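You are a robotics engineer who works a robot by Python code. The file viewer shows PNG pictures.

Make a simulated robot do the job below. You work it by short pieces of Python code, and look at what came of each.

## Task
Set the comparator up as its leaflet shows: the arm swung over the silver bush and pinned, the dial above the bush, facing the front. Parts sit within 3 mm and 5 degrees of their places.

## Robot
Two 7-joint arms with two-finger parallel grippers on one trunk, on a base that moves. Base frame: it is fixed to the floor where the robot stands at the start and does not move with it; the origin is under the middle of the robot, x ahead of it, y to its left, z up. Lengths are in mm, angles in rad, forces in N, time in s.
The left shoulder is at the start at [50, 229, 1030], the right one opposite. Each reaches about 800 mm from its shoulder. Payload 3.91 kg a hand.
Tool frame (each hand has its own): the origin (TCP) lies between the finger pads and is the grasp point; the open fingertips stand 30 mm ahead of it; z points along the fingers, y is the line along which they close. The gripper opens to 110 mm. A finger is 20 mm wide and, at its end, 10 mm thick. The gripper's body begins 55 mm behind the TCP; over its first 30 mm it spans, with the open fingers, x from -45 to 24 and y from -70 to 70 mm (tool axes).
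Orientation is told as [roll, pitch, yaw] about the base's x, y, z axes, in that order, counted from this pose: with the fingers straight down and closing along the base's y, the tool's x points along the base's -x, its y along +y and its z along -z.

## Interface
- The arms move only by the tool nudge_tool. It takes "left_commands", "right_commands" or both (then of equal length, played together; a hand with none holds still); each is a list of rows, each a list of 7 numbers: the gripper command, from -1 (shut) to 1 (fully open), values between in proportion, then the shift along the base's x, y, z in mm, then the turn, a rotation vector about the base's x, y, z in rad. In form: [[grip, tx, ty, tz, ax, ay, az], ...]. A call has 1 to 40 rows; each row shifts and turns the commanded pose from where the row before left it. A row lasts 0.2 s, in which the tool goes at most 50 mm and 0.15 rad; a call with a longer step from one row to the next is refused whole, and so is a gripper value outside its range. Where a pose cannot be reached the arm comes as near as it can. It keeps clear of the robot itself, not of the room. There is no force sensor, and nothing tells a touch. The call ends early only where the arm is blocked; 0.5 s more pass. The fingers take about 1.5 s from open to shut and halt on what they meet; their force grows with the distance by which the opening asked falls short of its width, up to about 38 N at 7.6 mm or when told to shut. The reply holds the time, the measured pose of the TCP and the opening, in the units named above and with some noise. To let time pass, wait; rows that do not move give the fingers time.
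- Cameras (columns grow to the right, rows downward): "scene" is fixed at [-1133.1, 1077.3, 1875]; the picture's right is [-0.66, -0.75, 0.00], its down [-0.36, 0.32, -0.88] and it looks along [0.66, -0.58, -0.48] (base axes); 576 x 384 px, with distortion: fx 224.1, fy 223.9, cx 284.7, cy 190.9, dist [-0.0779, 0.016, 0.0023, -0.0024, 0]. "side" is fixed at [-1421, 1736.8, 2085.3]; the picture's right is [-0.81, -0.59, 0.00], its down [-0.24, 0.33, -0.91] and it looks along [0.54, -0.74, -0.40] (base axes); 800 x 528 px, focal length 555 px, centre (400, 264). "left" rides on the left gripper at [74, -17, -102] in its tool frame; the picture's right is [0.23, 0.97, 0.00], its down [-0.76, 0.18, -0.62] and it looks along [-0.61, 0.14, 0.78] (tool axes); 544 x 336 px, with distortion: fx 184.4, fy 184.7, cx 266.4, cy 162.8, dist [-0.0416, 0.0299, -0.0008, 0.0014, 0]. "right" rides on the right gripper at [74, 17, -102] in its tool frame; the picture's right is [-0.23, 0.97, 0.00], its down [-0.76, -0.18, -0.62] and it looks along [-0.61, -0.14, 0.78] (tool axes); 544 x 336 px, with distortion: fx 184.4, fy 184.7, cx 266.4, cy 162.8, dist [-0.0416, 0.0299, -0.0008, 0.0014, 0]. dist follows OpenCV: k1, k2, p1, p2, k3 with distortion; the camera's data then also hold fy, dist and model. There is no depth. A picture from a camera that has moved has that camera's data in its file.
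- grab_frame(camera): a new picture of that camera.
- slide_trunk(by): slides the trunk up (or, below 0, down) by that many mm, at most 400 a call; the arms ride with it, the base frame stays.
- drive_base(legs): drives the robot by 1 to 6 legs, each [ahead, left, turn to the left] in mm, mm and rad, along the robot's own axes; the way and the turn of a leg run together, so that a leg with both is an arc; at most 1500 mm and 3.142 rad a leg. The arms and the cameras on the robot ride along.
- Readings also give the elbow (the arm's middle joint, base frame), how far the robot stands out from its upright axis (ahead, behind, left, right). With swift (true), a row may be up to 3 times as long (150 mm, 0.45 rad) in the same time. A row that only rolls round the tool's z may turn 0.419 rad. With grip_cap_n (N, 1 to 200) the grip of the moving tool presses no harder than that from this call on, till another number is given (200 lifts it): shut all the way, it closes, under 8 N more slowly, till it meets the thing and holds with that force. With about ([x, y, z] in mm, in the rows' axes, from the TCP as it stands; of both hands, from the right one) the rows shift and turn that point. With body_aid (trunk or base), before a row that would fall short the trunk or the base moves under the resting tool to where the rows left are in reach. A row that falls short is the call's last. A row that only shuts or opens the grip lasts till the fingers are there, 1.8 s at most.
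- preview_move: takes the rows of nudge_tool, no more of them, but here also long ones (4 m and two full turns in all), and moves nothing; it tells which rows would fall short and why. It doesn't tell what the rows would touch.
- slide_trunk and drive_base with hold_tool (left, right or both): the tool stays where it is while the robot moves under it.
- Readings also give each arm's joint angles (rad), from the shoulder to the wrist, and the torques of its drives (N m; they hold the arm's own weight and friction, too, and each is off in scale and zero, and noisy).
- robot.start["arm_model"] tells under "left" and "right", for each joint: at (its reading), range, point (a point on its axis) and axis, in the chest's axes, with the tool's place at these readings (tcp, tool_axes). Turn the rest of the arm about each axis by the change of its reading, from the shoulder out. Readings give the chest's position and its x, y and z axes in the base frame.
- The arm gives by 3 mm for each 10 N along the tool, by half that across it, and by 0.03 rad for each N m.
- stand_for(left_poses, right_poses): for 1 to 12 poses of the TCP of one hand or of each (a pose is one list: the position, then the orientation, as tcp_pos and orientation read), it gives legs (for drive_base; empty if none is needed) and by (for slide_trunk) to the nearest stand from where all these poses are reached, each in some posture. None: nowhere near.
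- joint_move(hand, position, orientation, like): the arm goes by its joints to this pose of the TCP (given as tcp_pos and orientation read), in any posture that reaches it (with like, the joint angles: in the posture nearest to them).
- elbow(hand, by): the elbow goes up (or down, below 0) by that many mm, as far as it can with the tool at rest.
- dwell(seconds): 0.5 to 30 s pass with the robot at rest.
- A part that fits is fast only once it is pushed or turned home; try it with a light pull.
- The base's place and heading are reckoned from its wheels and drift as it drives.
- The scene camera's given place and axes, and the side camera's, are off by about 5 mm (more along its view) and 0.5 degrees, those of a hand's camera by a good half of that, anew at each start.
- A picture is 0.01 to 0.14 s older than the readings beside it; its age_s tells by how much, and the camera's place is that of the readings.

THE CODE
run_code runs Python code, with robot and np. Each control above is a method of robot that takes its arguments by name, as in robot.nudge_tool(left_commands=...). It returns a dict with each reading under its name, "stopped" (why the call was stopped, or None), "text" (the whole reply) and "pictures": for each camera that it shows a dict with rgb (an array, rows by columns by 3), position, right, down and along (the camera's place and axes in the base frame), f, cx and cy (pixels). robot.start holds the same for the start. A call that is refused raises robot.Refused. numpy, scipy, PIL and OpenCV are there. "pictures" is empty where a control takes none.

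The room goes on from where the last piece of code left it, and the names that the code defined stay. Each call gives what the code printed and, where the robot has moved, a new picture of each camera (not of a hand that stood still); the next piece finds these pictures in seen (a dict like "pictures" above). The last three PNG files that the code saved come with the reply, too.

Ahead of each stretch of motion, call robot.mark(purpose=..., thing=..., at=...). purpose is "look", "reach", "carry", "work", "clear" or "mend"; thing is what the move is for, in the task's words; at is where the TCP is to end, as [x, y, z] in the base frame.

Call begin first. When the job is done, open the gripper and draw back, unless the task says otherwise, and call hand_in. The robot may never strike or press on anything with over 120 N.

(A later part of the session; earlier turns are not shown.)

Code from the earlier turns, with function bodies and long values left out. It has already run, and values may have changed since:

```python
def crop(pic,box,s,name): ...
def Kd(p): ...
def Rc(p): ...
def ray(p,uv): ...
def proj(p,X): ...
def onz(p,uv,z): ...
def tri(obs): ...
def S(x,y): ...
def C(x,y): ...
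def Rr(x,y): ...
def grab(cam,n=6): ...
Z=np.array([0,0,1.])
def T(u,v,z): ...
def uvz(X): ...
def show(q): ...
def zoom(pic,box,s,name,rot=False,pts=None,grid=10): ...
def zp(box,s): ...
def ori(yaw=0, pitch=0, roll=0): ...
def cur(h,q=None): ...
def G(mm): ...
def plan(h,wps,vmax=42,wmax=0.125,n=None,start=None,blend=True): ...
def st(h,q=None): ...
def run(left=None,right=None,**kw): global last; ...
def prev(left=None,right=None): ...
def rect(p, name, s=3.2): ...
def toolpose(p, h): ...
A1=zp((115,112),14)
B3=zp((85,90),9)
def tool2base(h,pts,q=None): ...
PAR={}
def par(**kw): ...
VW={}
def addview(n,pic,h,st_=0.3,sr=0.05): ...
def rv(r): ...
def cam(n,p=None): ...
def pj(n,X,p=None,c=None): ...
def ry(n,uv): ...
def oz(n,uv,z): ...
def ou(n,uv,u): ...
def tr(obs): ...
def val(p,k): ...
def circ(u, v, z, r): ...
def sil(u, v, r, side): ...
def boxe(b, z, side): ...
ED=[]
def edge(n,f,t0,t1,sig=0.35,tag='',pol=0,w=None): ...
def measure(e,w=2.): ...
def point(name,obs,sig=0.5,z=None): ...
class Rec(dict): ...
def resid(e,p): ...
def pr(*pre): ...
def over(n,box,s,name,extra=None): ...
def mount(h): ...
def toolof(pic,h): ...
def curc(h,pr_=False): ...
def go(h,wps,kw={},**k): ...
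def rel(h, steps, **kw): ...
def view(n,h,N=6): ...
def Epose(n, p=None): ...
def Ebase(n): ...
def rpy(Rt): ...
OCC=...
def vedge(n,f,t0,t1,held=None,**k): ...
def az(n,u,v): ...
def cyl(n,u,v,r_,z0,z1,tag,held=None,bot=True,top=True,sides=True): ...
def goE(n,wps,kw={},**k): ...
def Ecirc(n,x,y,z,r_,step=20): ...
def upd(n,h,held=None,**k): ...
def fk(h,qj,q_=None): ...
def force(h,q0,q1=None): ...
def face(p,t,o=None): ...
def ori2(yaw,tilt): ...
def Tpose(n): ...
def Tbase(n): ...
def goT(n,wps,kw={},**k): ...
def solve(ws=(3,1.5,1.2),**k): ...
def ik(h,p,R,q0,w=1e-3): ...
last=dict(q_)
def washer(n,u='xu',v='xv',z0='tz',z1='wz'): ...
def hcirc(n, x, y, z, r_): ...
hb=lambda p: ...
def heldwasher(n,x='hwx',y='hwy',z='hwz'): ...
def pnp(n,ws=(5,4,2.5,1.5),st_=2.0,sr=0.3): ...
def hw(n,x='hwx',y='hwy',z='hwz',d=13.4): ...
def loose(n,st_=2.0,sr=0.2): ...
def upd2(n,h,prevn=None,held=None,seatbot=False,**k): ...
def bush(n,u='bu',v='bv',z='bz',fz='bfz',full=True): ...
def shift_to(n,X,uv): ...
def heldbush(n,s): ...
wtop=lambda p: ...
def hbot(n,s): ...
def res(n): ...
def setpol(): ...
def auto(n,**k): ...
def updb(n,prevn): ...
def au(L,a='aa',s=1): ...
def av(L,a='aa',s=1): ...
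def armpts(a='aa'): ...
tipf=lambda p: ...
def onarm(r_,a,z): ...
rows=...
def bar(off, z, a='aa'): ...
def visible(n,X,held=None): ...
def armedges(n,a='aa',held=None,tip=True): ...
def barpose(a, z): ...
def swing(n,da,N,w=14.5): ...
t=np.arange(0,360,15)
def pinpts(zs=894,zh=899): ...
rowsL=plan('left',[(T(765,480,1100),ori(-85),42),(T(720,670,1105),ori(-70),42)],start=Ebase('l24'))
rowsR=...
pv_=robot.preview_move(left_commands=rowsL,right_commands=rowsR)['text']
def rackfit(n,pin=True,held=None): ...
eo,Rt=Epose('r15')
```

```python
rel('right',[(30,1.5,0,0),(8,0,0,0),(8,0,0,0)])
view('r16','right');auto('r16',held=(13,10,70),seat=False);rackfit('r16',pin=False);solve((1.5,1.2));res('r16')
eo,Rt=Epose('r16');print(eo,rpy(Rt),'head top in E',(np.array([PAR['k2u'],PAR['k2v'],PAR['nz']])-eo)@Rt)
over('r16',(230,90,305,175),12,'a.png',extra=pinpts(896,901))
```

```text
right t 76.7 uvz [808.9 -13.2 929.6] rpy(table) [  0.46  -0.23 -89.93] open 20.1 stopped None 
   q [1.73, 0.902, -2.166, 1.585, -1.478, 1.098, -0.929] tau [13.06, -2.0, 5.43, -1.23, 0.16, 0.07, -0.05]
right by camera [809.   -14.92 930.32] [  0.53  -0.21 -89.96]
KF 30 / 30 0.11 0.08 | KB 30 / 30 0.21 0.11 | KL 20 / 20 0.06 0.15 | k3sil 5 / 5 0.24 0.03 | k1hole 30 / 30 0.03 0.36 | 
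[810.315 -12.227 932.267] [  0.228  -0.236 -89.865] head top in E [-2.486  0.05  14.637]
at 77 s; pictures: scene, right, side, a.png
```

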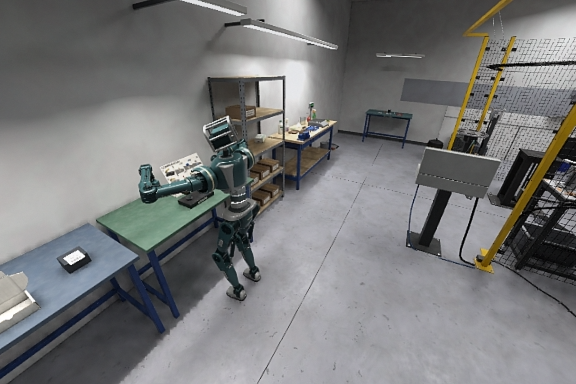

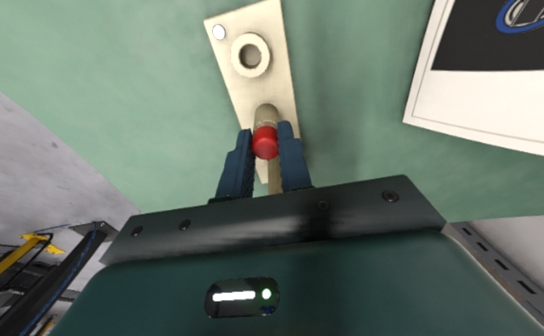

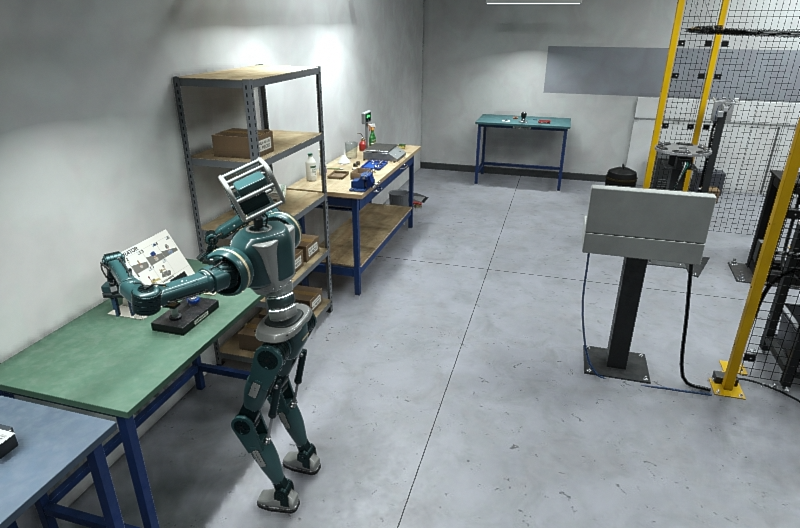

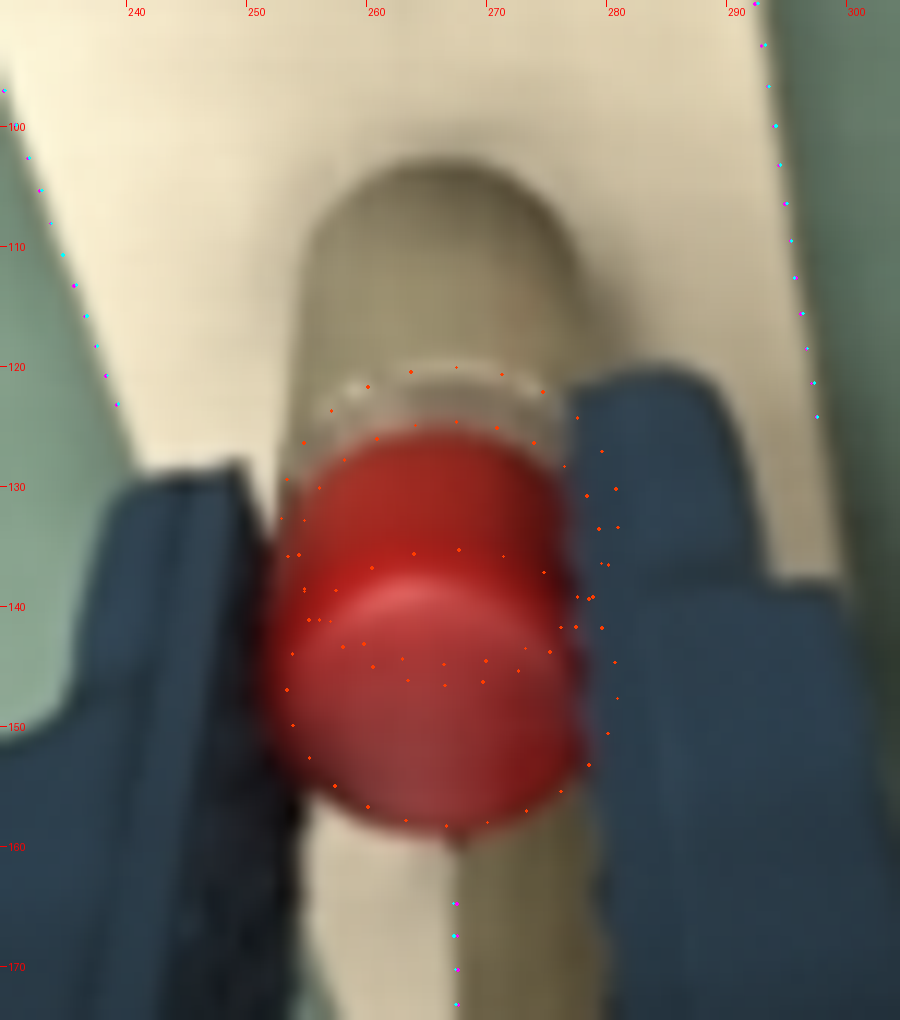

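```python
eu,ev=au('aT','a4',-1)(PAR),av('aT','a4',-1)(PAR);print(eu,ev)
robot.mark(purpose='carry',thing='red pin',at=list(T(eu,ev,1040)))
rel('right',[(8,0,0,6),(8,0,0,12),(8,0,0,16),(8,0,0,18)])
view('r17','right');auto('r17',held=(13,10,78),seat=False);rackfit('r17',pin=False);res('r17');print(Epose('r17')[0],rpy(Epose('r17')[1]))
zoom(VW['r17']['pic'],(235,90,300,170),14,'a.png',grid=5)
rows=plan('right',[(T(808,5,1030),ori(-90),8),(T(798,100,1095),ori(-90),8),(T(778,260,1118),ori(-90),8),(T(eu+1,375,1118),ori(-90),8),(T(eu+.6,ev+2.5,1104),ori(-90),8),(T(eu+.6,ev+2.5,1090),ori(-90),8)],start=Ebase('r17'),vmax=40)
pv_=robot.preview_move(right_commands=rows)['text'];assert 'short' not in pv_,pv_
run(right=rows)
view('r18','right');loose('r18')
zoom(VW['r18']['pic'],(235,90,300,170),14,'b.png',grid=5)
```

```text
767.6620298881087 407.30844061606643
right t 78.0 uvz [808.7 -12.2 981.7] rpy(table) [  0.46  -0.23 -89.93] open 20.1 stopped None 
   q [1.827, 0.942, -2.124, 1.632, -1.443, 1.216, -0.932] tau [13.12, -2.37, 5.83, -1.22, 0.09, 0.09, -0.08]
right by camera [808.76 -14.1  981.41] [  0.55  -0.29 -89.94]
KF 30 / 30 0.08 0.06 | KB 30 / 30 0.24 0.11 | KL 22 / 22 0.05 0.12 | k2bot 11 / 11 0.01 0.25 | k2sil 3 / 4 0.65 0.59 | k2sil 4 / 4 0.20 0.70 | Traceback (most recent call last):
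  File "code65", line 5, in <module>
    view('r17','right');auto('r17',held=(13,10,78),seat=False);rackfit('r17',pin=False);res('r17');print(Epose('r17')[0],rpy(Epose('r17')[1]))
                                                                                        ~~~^^^^^^^
  File "code48", line 5, in res
    r_=resid(e,PAR)[e['ok']];print(e['tag'],len(r_),'/',len(e['t']),'%.2f %.2f'%(r_.mean(),r_.std()) if len(r_) else '',end=' | ')
       ~~~~~^^^^^^^
  File "code14", line 82, in resid
    if 't' in e: return (((pj(e['n'],e['f'](p,e['t'],c_[0]),c=c_)-e['uv'])*e['nm']).sum(1)*e['ok'])
                                                                  ~^^^^^^
KeyError: 'uv'
at 78 s; pictures: scene, right, side
```

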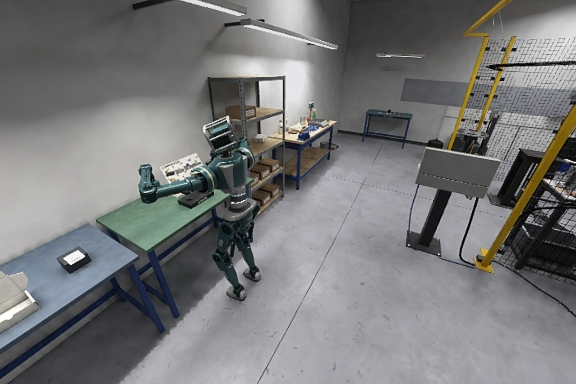

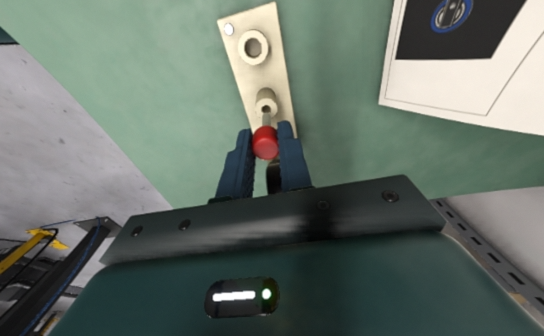

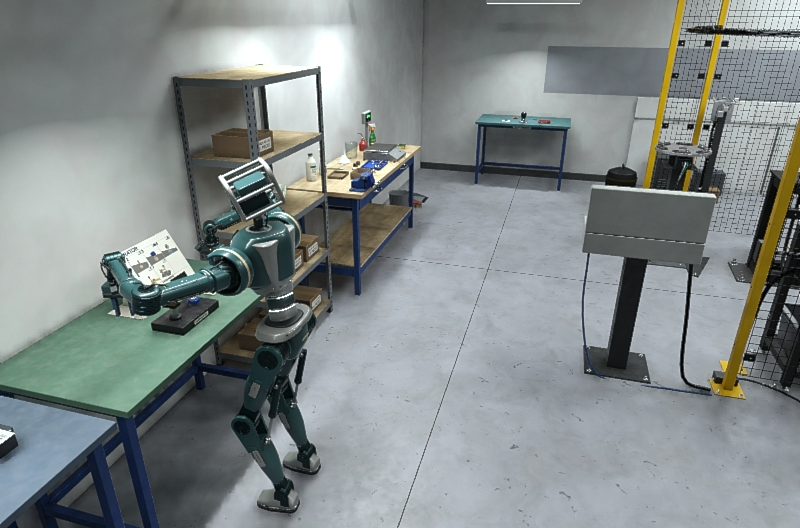

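```python
pnp('r17',ws=(1.5,1.2),sr=.12);res('r17');print(Epose('r17')[0],rpy(Epose('r17')[1]))
zoom(VW['r17']['pic'],(235,90,300,170),14,'a.png',grid=5)
assert np.linalg.norm(Epose('r17')[0]-[810.3,-12,984])<5
rows=plan('right',[(T(808,5,1030),ori(-90),8),(T(798,100,1095),ori(-90),8),(T(778,260,1118),ori(-90),8),(T(eu+1,375,1118),ori(-90),8),(T(eu+.6,ev+2.5,1104),ori(-90),8),(T(eu+.6,ev+2.5,1090),ori(-90),8)],start=Ebase('r17'),vmax=40)
pv_=robot.preview_move(right_commands=rows)['text'];assert 'short' not in pv_,pv_
run(right=rows)
view('r18','right');loose('r18')
zoom(VW['r18']['pic'],(235,90,300,170),14,'b.png',grid=5)
```

```text
KF 30 / 30 0.12 0.06 | KB 30 / 30 0.26 0.12 | KL 22 / 22 0.09 0.11 | k2bot 11 / 11 -0.00 0.24 | k2sil 2 / 4 0.25 0.26 | k2sil 4 / 4 0.18 0.70 | k1hole 27 / 27 0.10 0.23 | 
[810.955 -11.834 984.566] [  0.265  -0.322 -89.925]
right t 81.6 uvz [ 765.9  406.3 1084.9] rpy(table) [ -0.06  -0.06 -89.87] open 20.1 stopped None 
   q [1.911, -0.105, -1.869, 1.257, -1.136, 1.379, -0.295] tau [13.82, 2.04, 5.01, -3.27, 0.16, 0.11, -0.1]
at 82 s; pictures: scene, right, side, a.png, b.png
```

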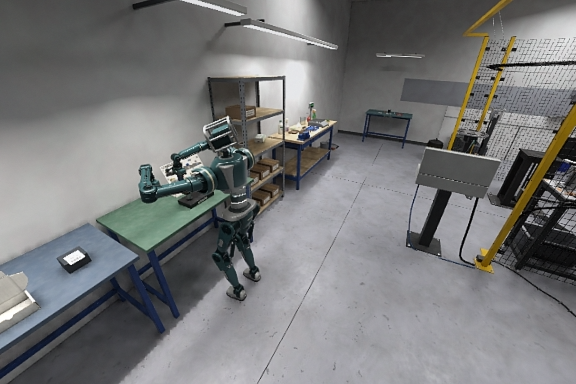

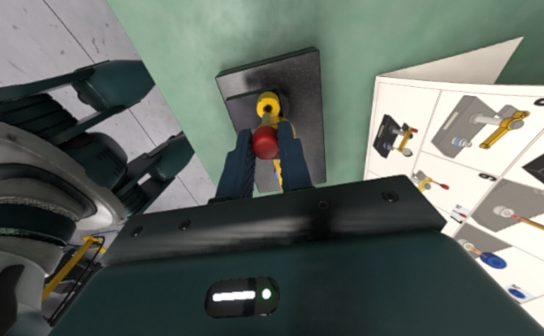

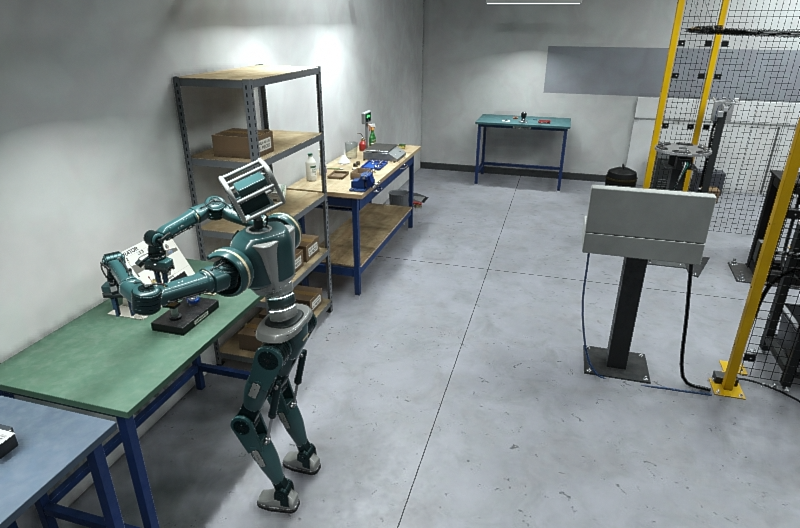

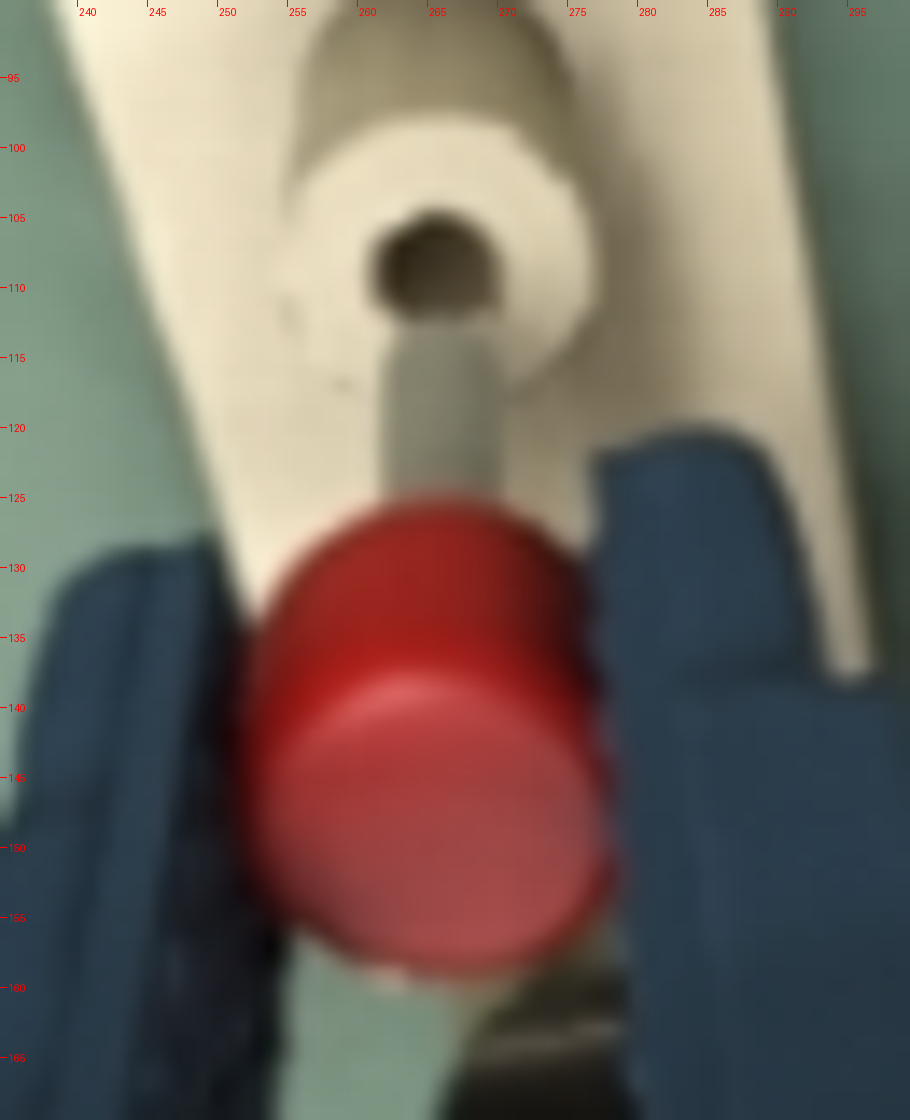

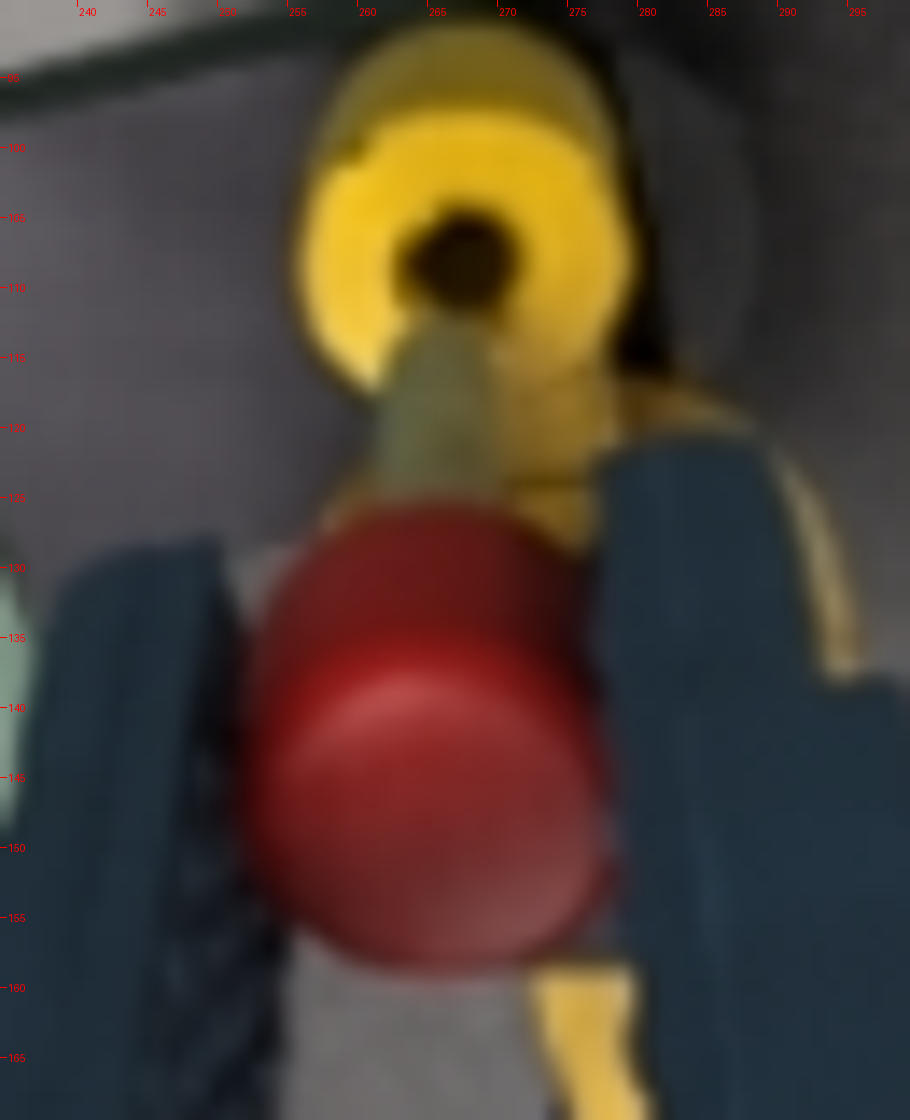

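```python
def tailfit(n,a='a4',held=(13,10,76)):
    U_,V_=au('aT',a,-1),av('aT',a,-1)
    vedge(n,circ(U_,V_,'az1','aQ'),-20,200,(5,10,74) if held else None,tag='tail',w=2);vedge(n,circ(U_,V_,'az0','aQ'),35,145,(5,10,74) if held else None,tag='tailb',w=2)
OCC['plate']=('c',750,402,34,970,983)
auto('r18',held=(13,10,76),seat=False,rack=False);print(pnp('r18',sr=.12));tailfit('r18');pnp('r18',ws=(2,1.5,1.2),sr=.12);res('r18')
eo,Rt=Epose('r16');print('socket axis in E at tip height',(np.array([PAR['k2u'],PAR['k2v'],861])-eo)@Rt)
def inE(n,uv,x):
    o,v=ry(n,uv);eo,Rt=Epose(n);o=(o-eo)@Rt;v=v@Rt;return o+v*(x-o[0])/v[0]
for uv,x in [((266,112.2),-.5),((266,112.2),.5),((266,115),-2.6),((265.9,124),-2.6),((265.3,148),-2.6)]: print(uv,inE('r18',uv,x))
eo,Rt=Epose('r18');print(eo,rpy(Rt));pinE=np.array([-2.6,-.6,69]);print('tip',eo+Rt@pinE,'eye',eu,ev,PAR['az1'])
over('r18',(205,35,335,175),8,'a.png')
```

```text
[-0.77   0.248  1.37   0.024  0.012  0.007]
BF 4 / 4 0.09 0.07 | BF 11 / 11 -0.03 0.08 | BB 30 / 30 0.02 0.13 | BL 30 / 30 0.05 0.09 | tail 21 / 21 0.07 0.29 | tailb 10 / 10 0.11 0.13 | 
socket axis in E at tip height [-2.253 -0.175 71.277]
(266, 112.2) [-0.5   -0.549 75.815]
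(266, 112.2) [ 0.5   -0.309 73.415]
(266, 115) [-2.6   -1.037 73.881]
(265.9, 124) [-2.6  -1.09 54.  ]
(265.3, 148) [-2.6   -1.461 14.442]
[ 766.477  407.326 1087.084] [ -0.302  -0.111 -90.014]
tip [ 765.513  404.593 1018.093] eye 767.6620298881087 407.30844061606643 1004.7337248745089
at 82 s; pictures: a.png
```

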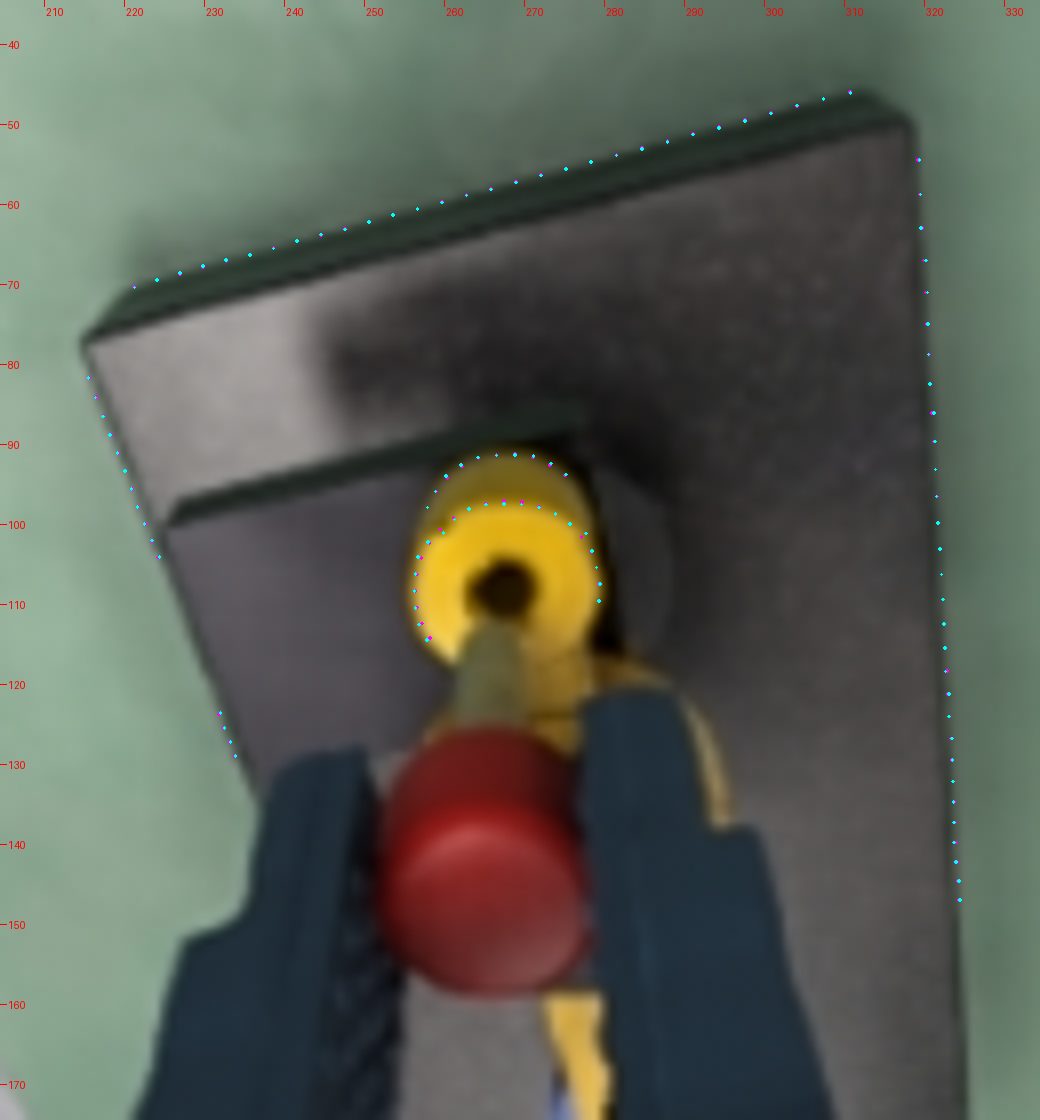

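```python
pinE=np.array([-2.3,-.9,74.3])
d=np.array([eu-.1,ev,PAR['az1']+1.5])-(eo+Rt@pinE);print(d)
rel('right',[(8,d[0]*.6,d[1]*.6,d[2]*.35),(8,d[0]*.35,d[1]*.35,d[2]*.65)])
def updp(n,prevn):
    view(n,'right');loose(n,2,.12)
    for a in 'tr':
        for i in range(3): PAR[f'{n}_{a}{i}']=PAR[f'{prevn}_{a}{i}']*.5
    auto(n,held=(13,10,76),seat=False,rack=False);pnp(n,ws=(4,3,2),sr=.12);tailfit(n);x=pnp(n,ws=(2,1.5,1.2),sr=.12);res(n)
    eo,Rt=Epose(n);print(x.round(2),eo,rpy(Rt),'tip',eo+Rt@pinE,'eye',eu,ev);return eo,Rt
eo,Rt=updp('r19','r18')
over('r19',(235,85,300,165),14,'a.png')
```

```text
[ 2.376  2.425 -6.56 ]
right t 82.3 uvz [ 768.9  409.2 1080.1] rpy(table) [ -0.29  -0.11 -89.99] open 20.1 stopped None 
   q [1.895, -0.119, -1.876, 1.229, -1.141, 1.375, -0.305] tau [14.47, 1.35, 4.89, -2.72, 0.08, -0.03, -0.05]
right by camera [ 769.77  409.58 1080.5 ] [ -0.2   -0.11 -90.05]
BF 10 / 10 -0.00 0.13 | BB 30 / 30 0.02 0.17 | BL 30 / 30 0.04 0.11 | tail 21 / 21 -0.10 0.34 | tailb 10 / 10 0.19 0.17 | 
[ 0.33  0.49  1.37 -0.01  0.02  0.  ] [ 770.396  409.988 1080.892] [ -0.46   -0.144 -90.077] tip [ 768.896  407.504 1006.608] eye 767.6620298881087 407.30844061606643
at 82 s; pictures: scene, right, side, a.png
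```

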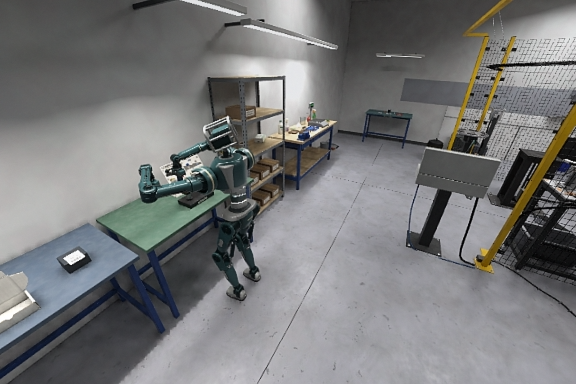

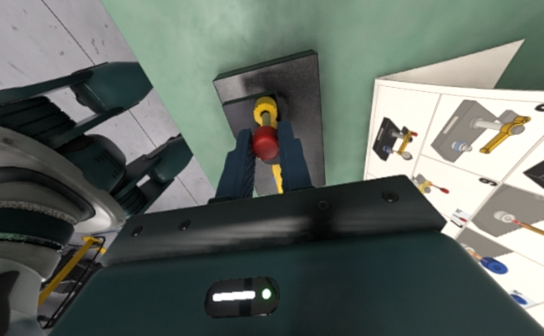

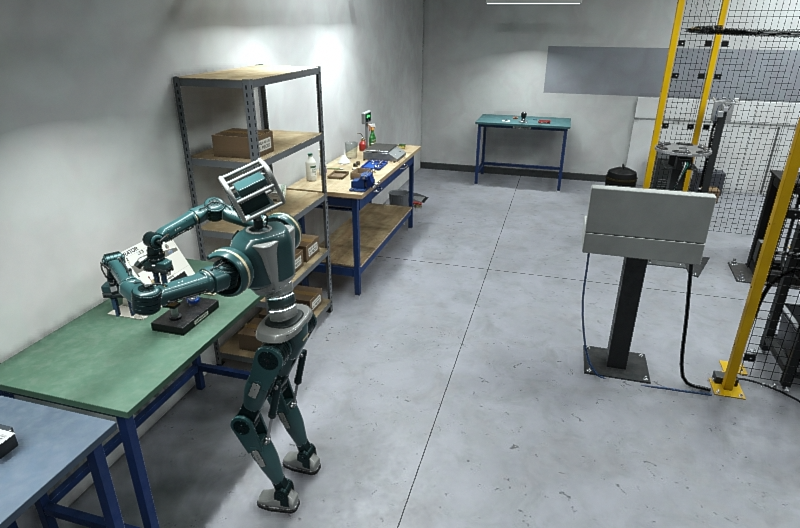

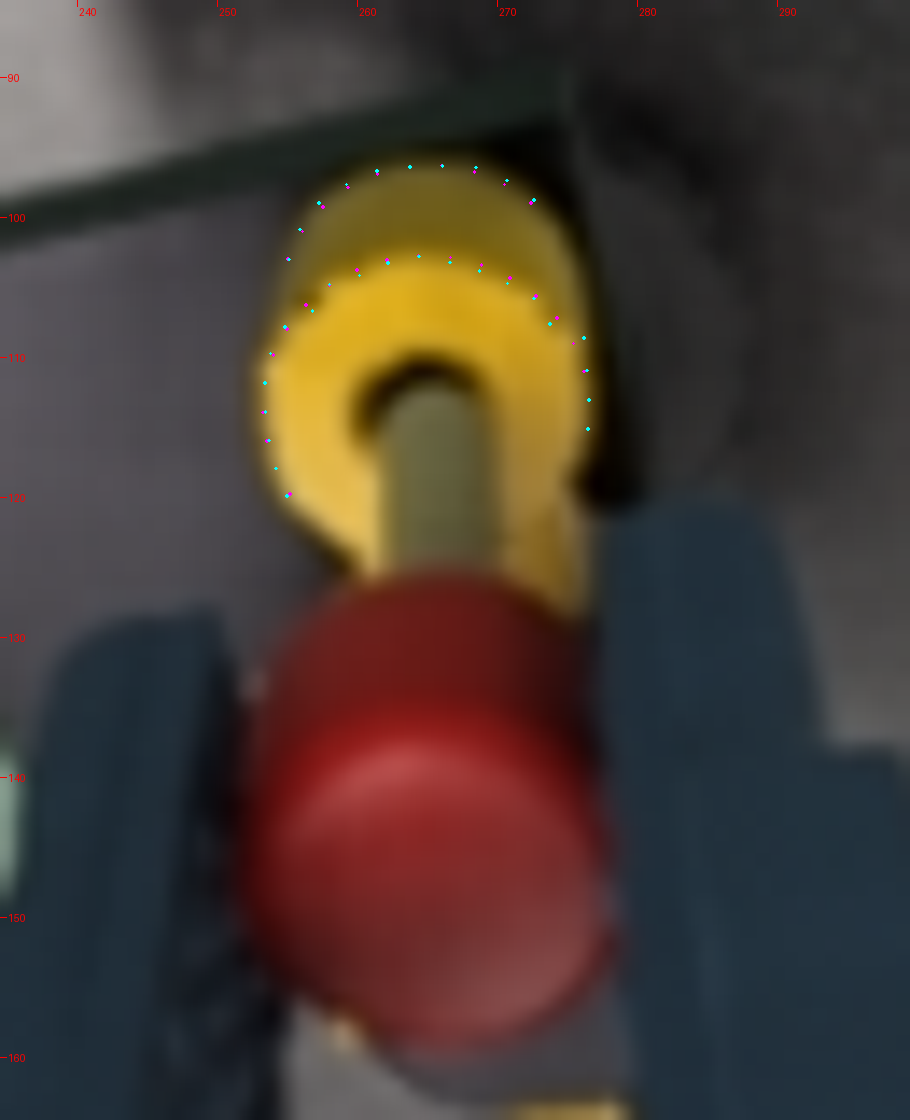

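```python
qa=dict(last)
rel('right',[(8,-0.9,-0.1,-1),(8,0,0,-3),(8,0,0,-4),(8,0,0,-5),(8,0,0,-5)])
print('F',force('right',qa))
eo,Rt=updp('r20','r19')
over('r20',(235,85,300,165),14,'a.png')
```

```text
right t 83.6 uvz [ 767.7  408.2 1061.6] rpy(table) [ -0.34  -0.46 -89.99] open 20.1 stopped None 
   q [1.869, -0.124, -1.895, 1.239, -1.161, 1.353, -0.295] tau [14.28, 0.5, 5.72, -3.41, 0.04, -0.83, -0.07]
right by camera [ 768.89  409.15 1062.58] [ -0.32  -0.61 -90.03]
F [ 1.4  3.6 -0.5]
BF 10 / 10 -0.06 0.04 | BB 30 / 30 0.02 0.16 | BL 30 / 30 0.10 0.10 | tail 16 / 16 -0.07 0.41 | tailb 11 / 11 0.16 0.09 | 
[-0.02  1.67  1.29 -0.17 -0.01  0.  ] [ 769.112  409.064 1063.56 ] [ -0.528  -0.49  -90.037] tip [767.525 406.129 989.294] eye 767.6620298881087 407.30844061606643
at 84 s; pictures: scene, right, side, a.png
```

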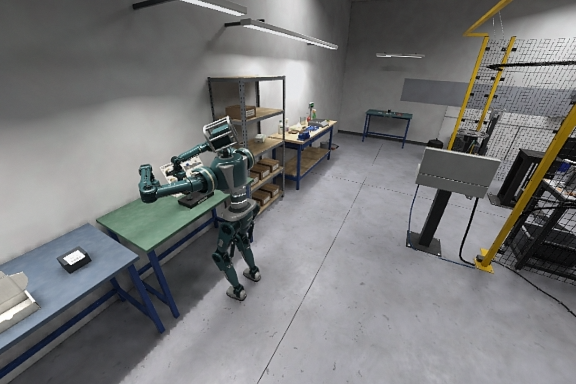

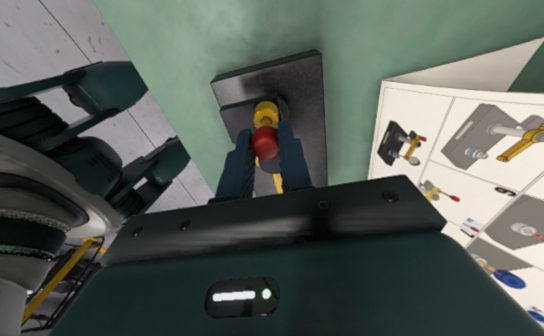

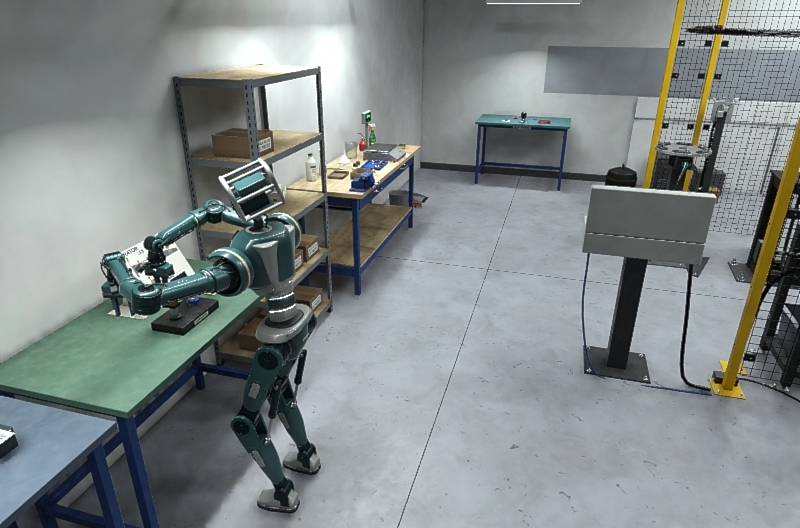

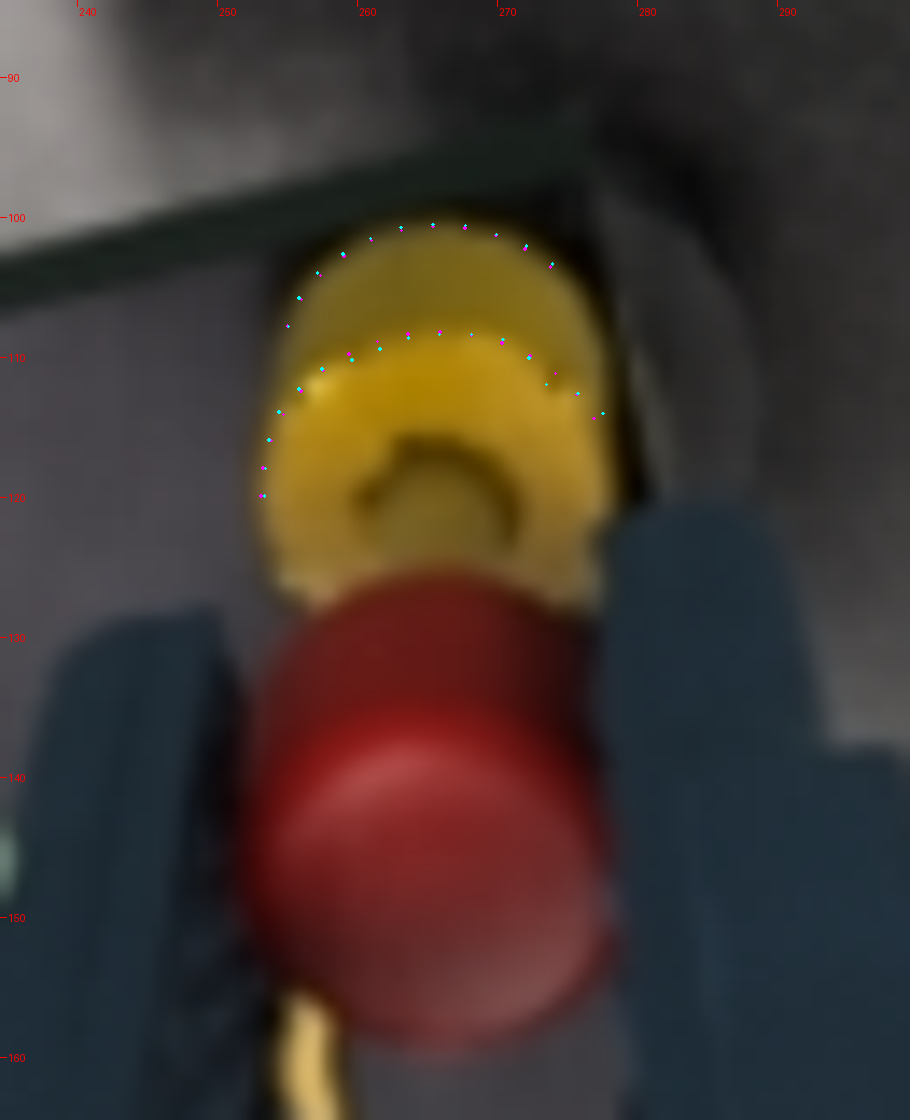

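```python
rel('right',[(8,0,-0.8,-2),(8,0,-0.2,-3),(8,0,0,-3),(8,0,0,-3),(8,0,0,-3)])
print('F',force('right',qa))
eo,Rt=updp('r21','r20')
over('r21',(235,85,300,165),14,'a.png')
```

```text
right t 85.0 uvz [ 767.   408.1 1048. ] rpy(table) [ -0.11  -0.17 -89.93] open 20.1 stopped None 
   q [1.848, -0.12, -1.911, 1.253, -1.18, 1.321, -0.286] tau [13.93, 1.17, 5.14, -2.69, 0.12, -0.12, -0.07]
right by camera [ 768.47  408.8  1048.8 ] [ -0.14  -0.13 -89.95]
F [-0.1  0.6 -0.5]
BF 10 / 10 -0.02 0.03 | BB 30 / 30 0.06 0.15 | BL 30 / 30 0.08 0.11 | tail 11 / 11 0.04 0.38 | tailb 11 / 11 0.03 0.13 | 
[ 0.38  1.89  1.34 -0.12  0.08  0.01] [ 768.821  408.365 1049.954] [ -0.426  -0.044 -90.009] tip [767.368 406.008 975.665] eye 767.6620298881087 407.30844061606643
at 85 s; pictures: scene, right, side, a.png
```

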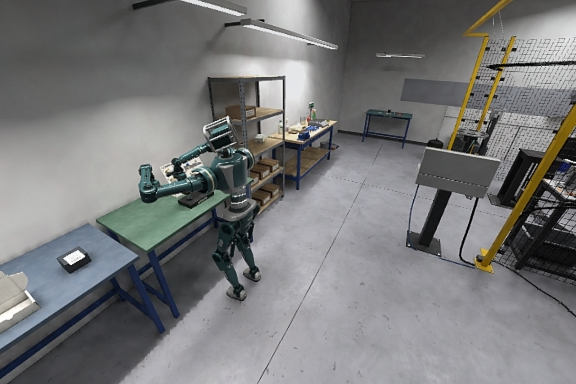

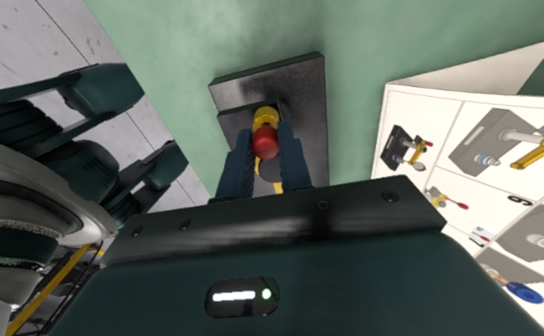

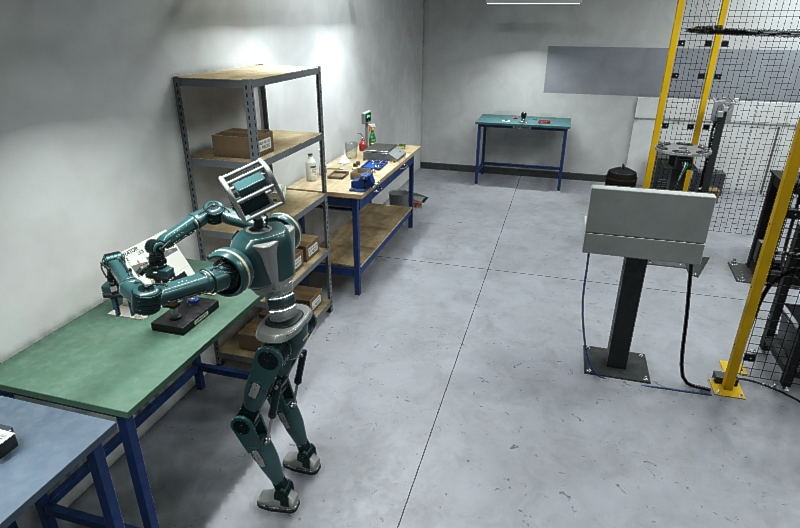

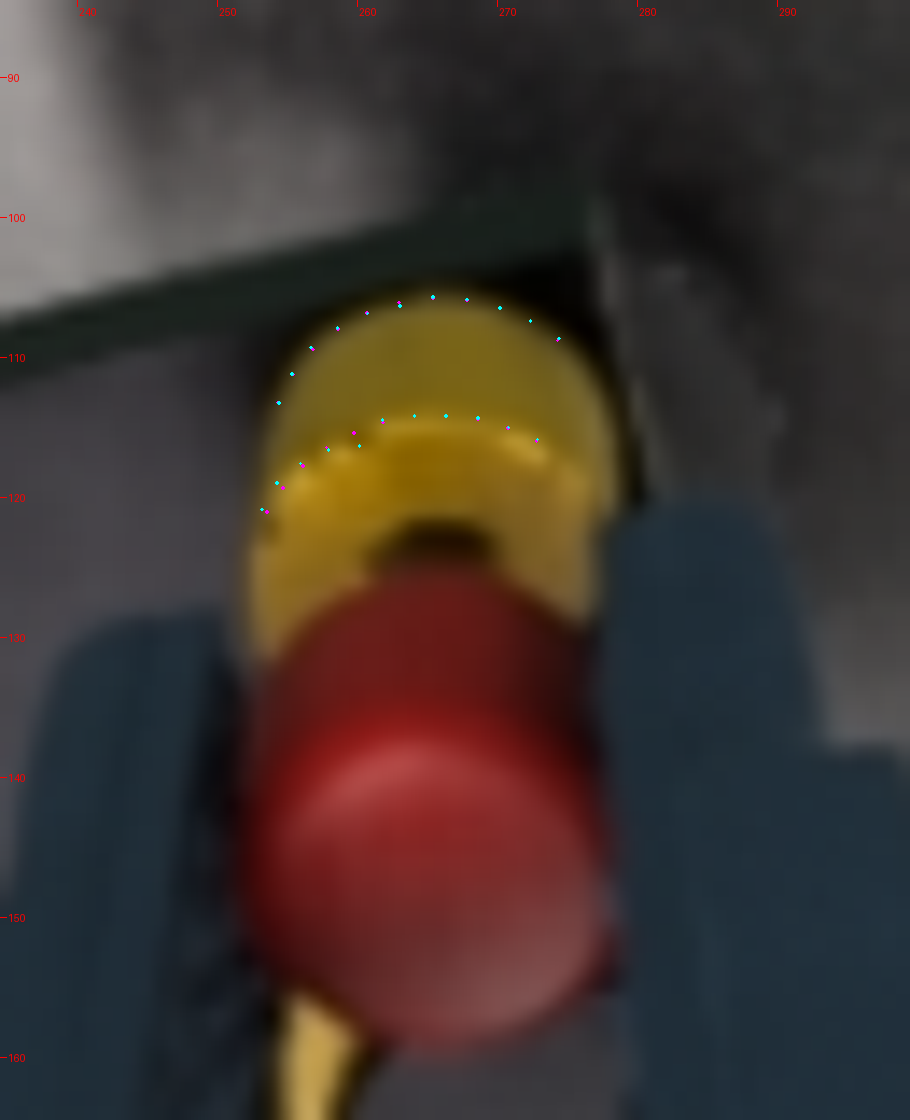

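```python
robot.mark(purpose='work',thing='red pin',at=list(T(eu,ev,1035)))
rel('right',[(8,0,0,-3),(8,0,0,-4),(8,0,0,-4),(8,0,0,-3),(8,0,0,-3)])
print('F',force('right',qa))
eo,Rt=updp('r22','r21')
over('r22',(235,85,300,165),14,'a.png')
```

```text
right t 86.2 uvz [ 768.5  409.  1038.2] rpy(table) [ -0.06  -0.29 -89.93] open 20.1 stopped None 
   q [1.829, -0.126, -1.923, 1.248, -1.194, 1.307, -0.284] tau [8.28, -0.4, 1.65, -2.2, -0.23, -0.97, -0.07]
right by camera [ 767.69  407.52 1038.42] [  0.05  -0.18 -89.91]
F [  2.8   3.8 -16.1]
BF 11 / 11 0.02 0.08 | BB 30 / 30 0.02 0.12 | BL 30 / 30 0.06 0.10 | tail 5 / 8 -0.89 0.69 | tailb 12 / 12 0.24 0.06 | 
[ 0.73  0.41  0.15 -0.03  0.06 -0.02] [ 768.799  408.686 1039.694] [ -0.235  -0.196 -89.978] tip [767.596 406.131 965.406] eye 767.6620298881087 407.30844061606643
at 86 s; pictures: scene, right, side, a.png
```

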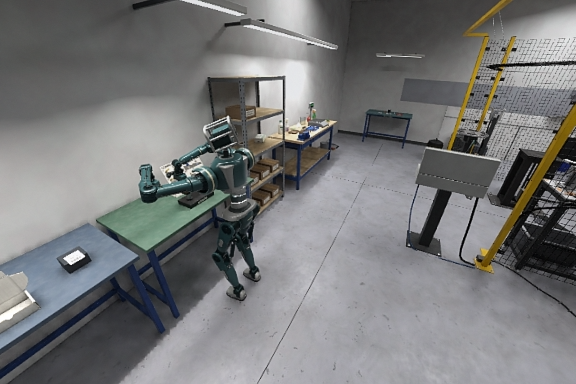

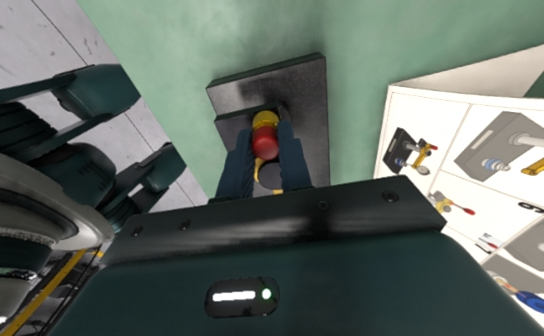

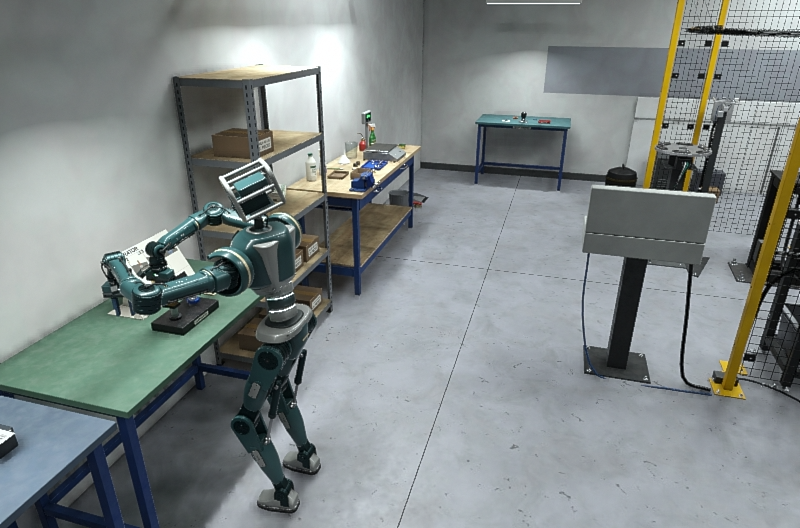

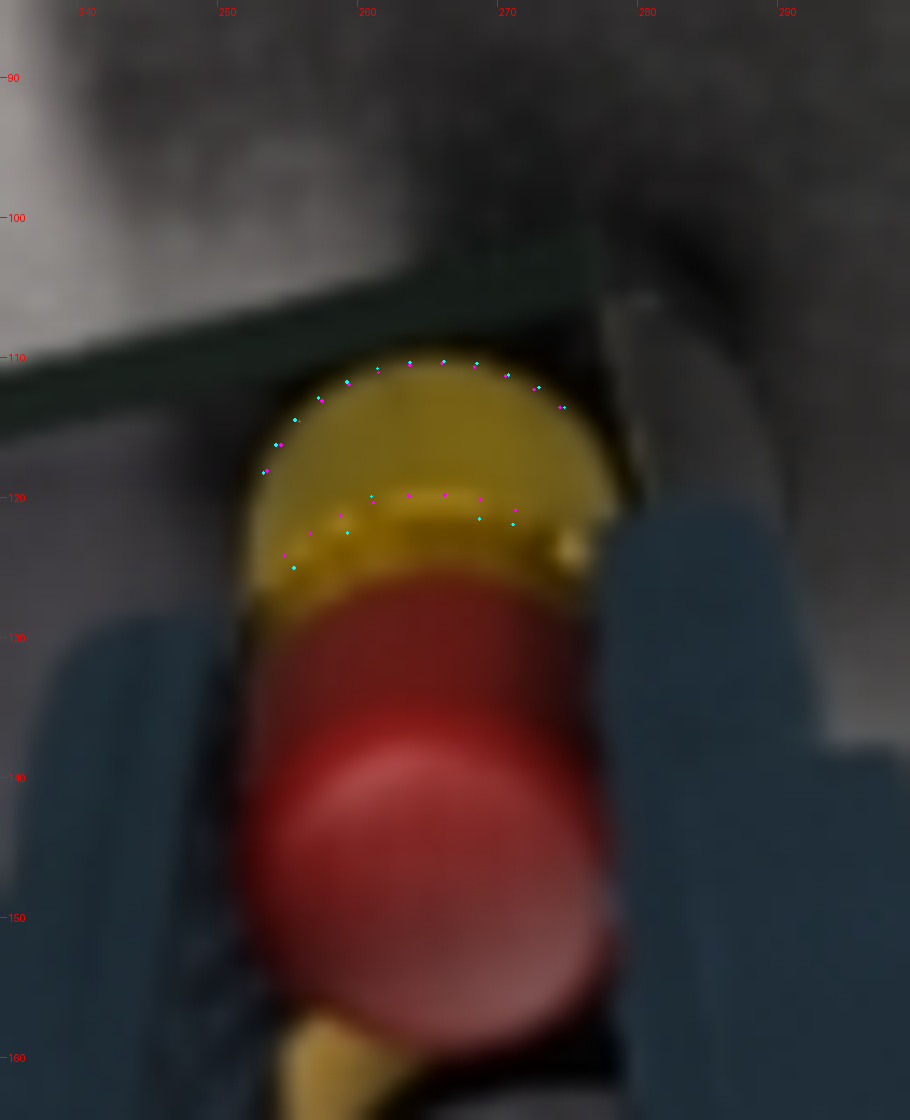

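```python
ED[:]=[e for e in ED if not(e['n']=='r22' and e['tag']=='tail')]
def dialc(d,r_,s='f'):   # circle on the dial, d along the face's normal; t=0 left, 90 up
    def f(p,t,o=None):
        y=np.radians(p[s+'y']);nrm=np.array([-np.cos(y),-np.sin(y),0]);e=np.array([-np.sin(y),np.cos(y),0]);t=np.radians(t)
        return np.array([p[s+'u'],p[s+'v'],p[s+'z']])+nrm*val(p,d)+val(p,r_)*(np.cos(t)[:,None]*e+np.sin(t)[:,None]*Z)
    return f
print(ou('r3',B3(400,645),801),ou('r3',B3(222,1008),811),ou('r4',zp((0,130),6)(392,551),801),tr([('r3',B3(400,645)),('r4',zp((0,130),6)(392,551)),('r1',A1(282,612))]))
par(fu=(PAR['k3u'],1.),fv=(PAR['k3v'],1.),fz=953,fy=(0,10),Dd=9.5,Dr=25,DR=27,Db=-8.5)
t=np.arange(0,360,10)
dp=lambda:np.vstack([dialc('Dd','Dr')(PAR,t),dialc('Db','DR')(PAR,t)])
over('r3',(85,120,185,215),10,'a.png',extra=dp());over('r4',(0,160,150,320),6,'b.png',extra=dp());over('r14',(240,120,310,200),12,'c.png',extra=dp())
```

```text
[801.    -81.112 951.586] [811.    -80.623 989.271] [801.    -81.152 952.833] (array([799.829, -78.634, 953.935]), [array([-0.1,  0.1]), array([ 0., -0.]), array([ 0., -0.])])
at 86 s; pictures: a.png, b.png, c.png
```

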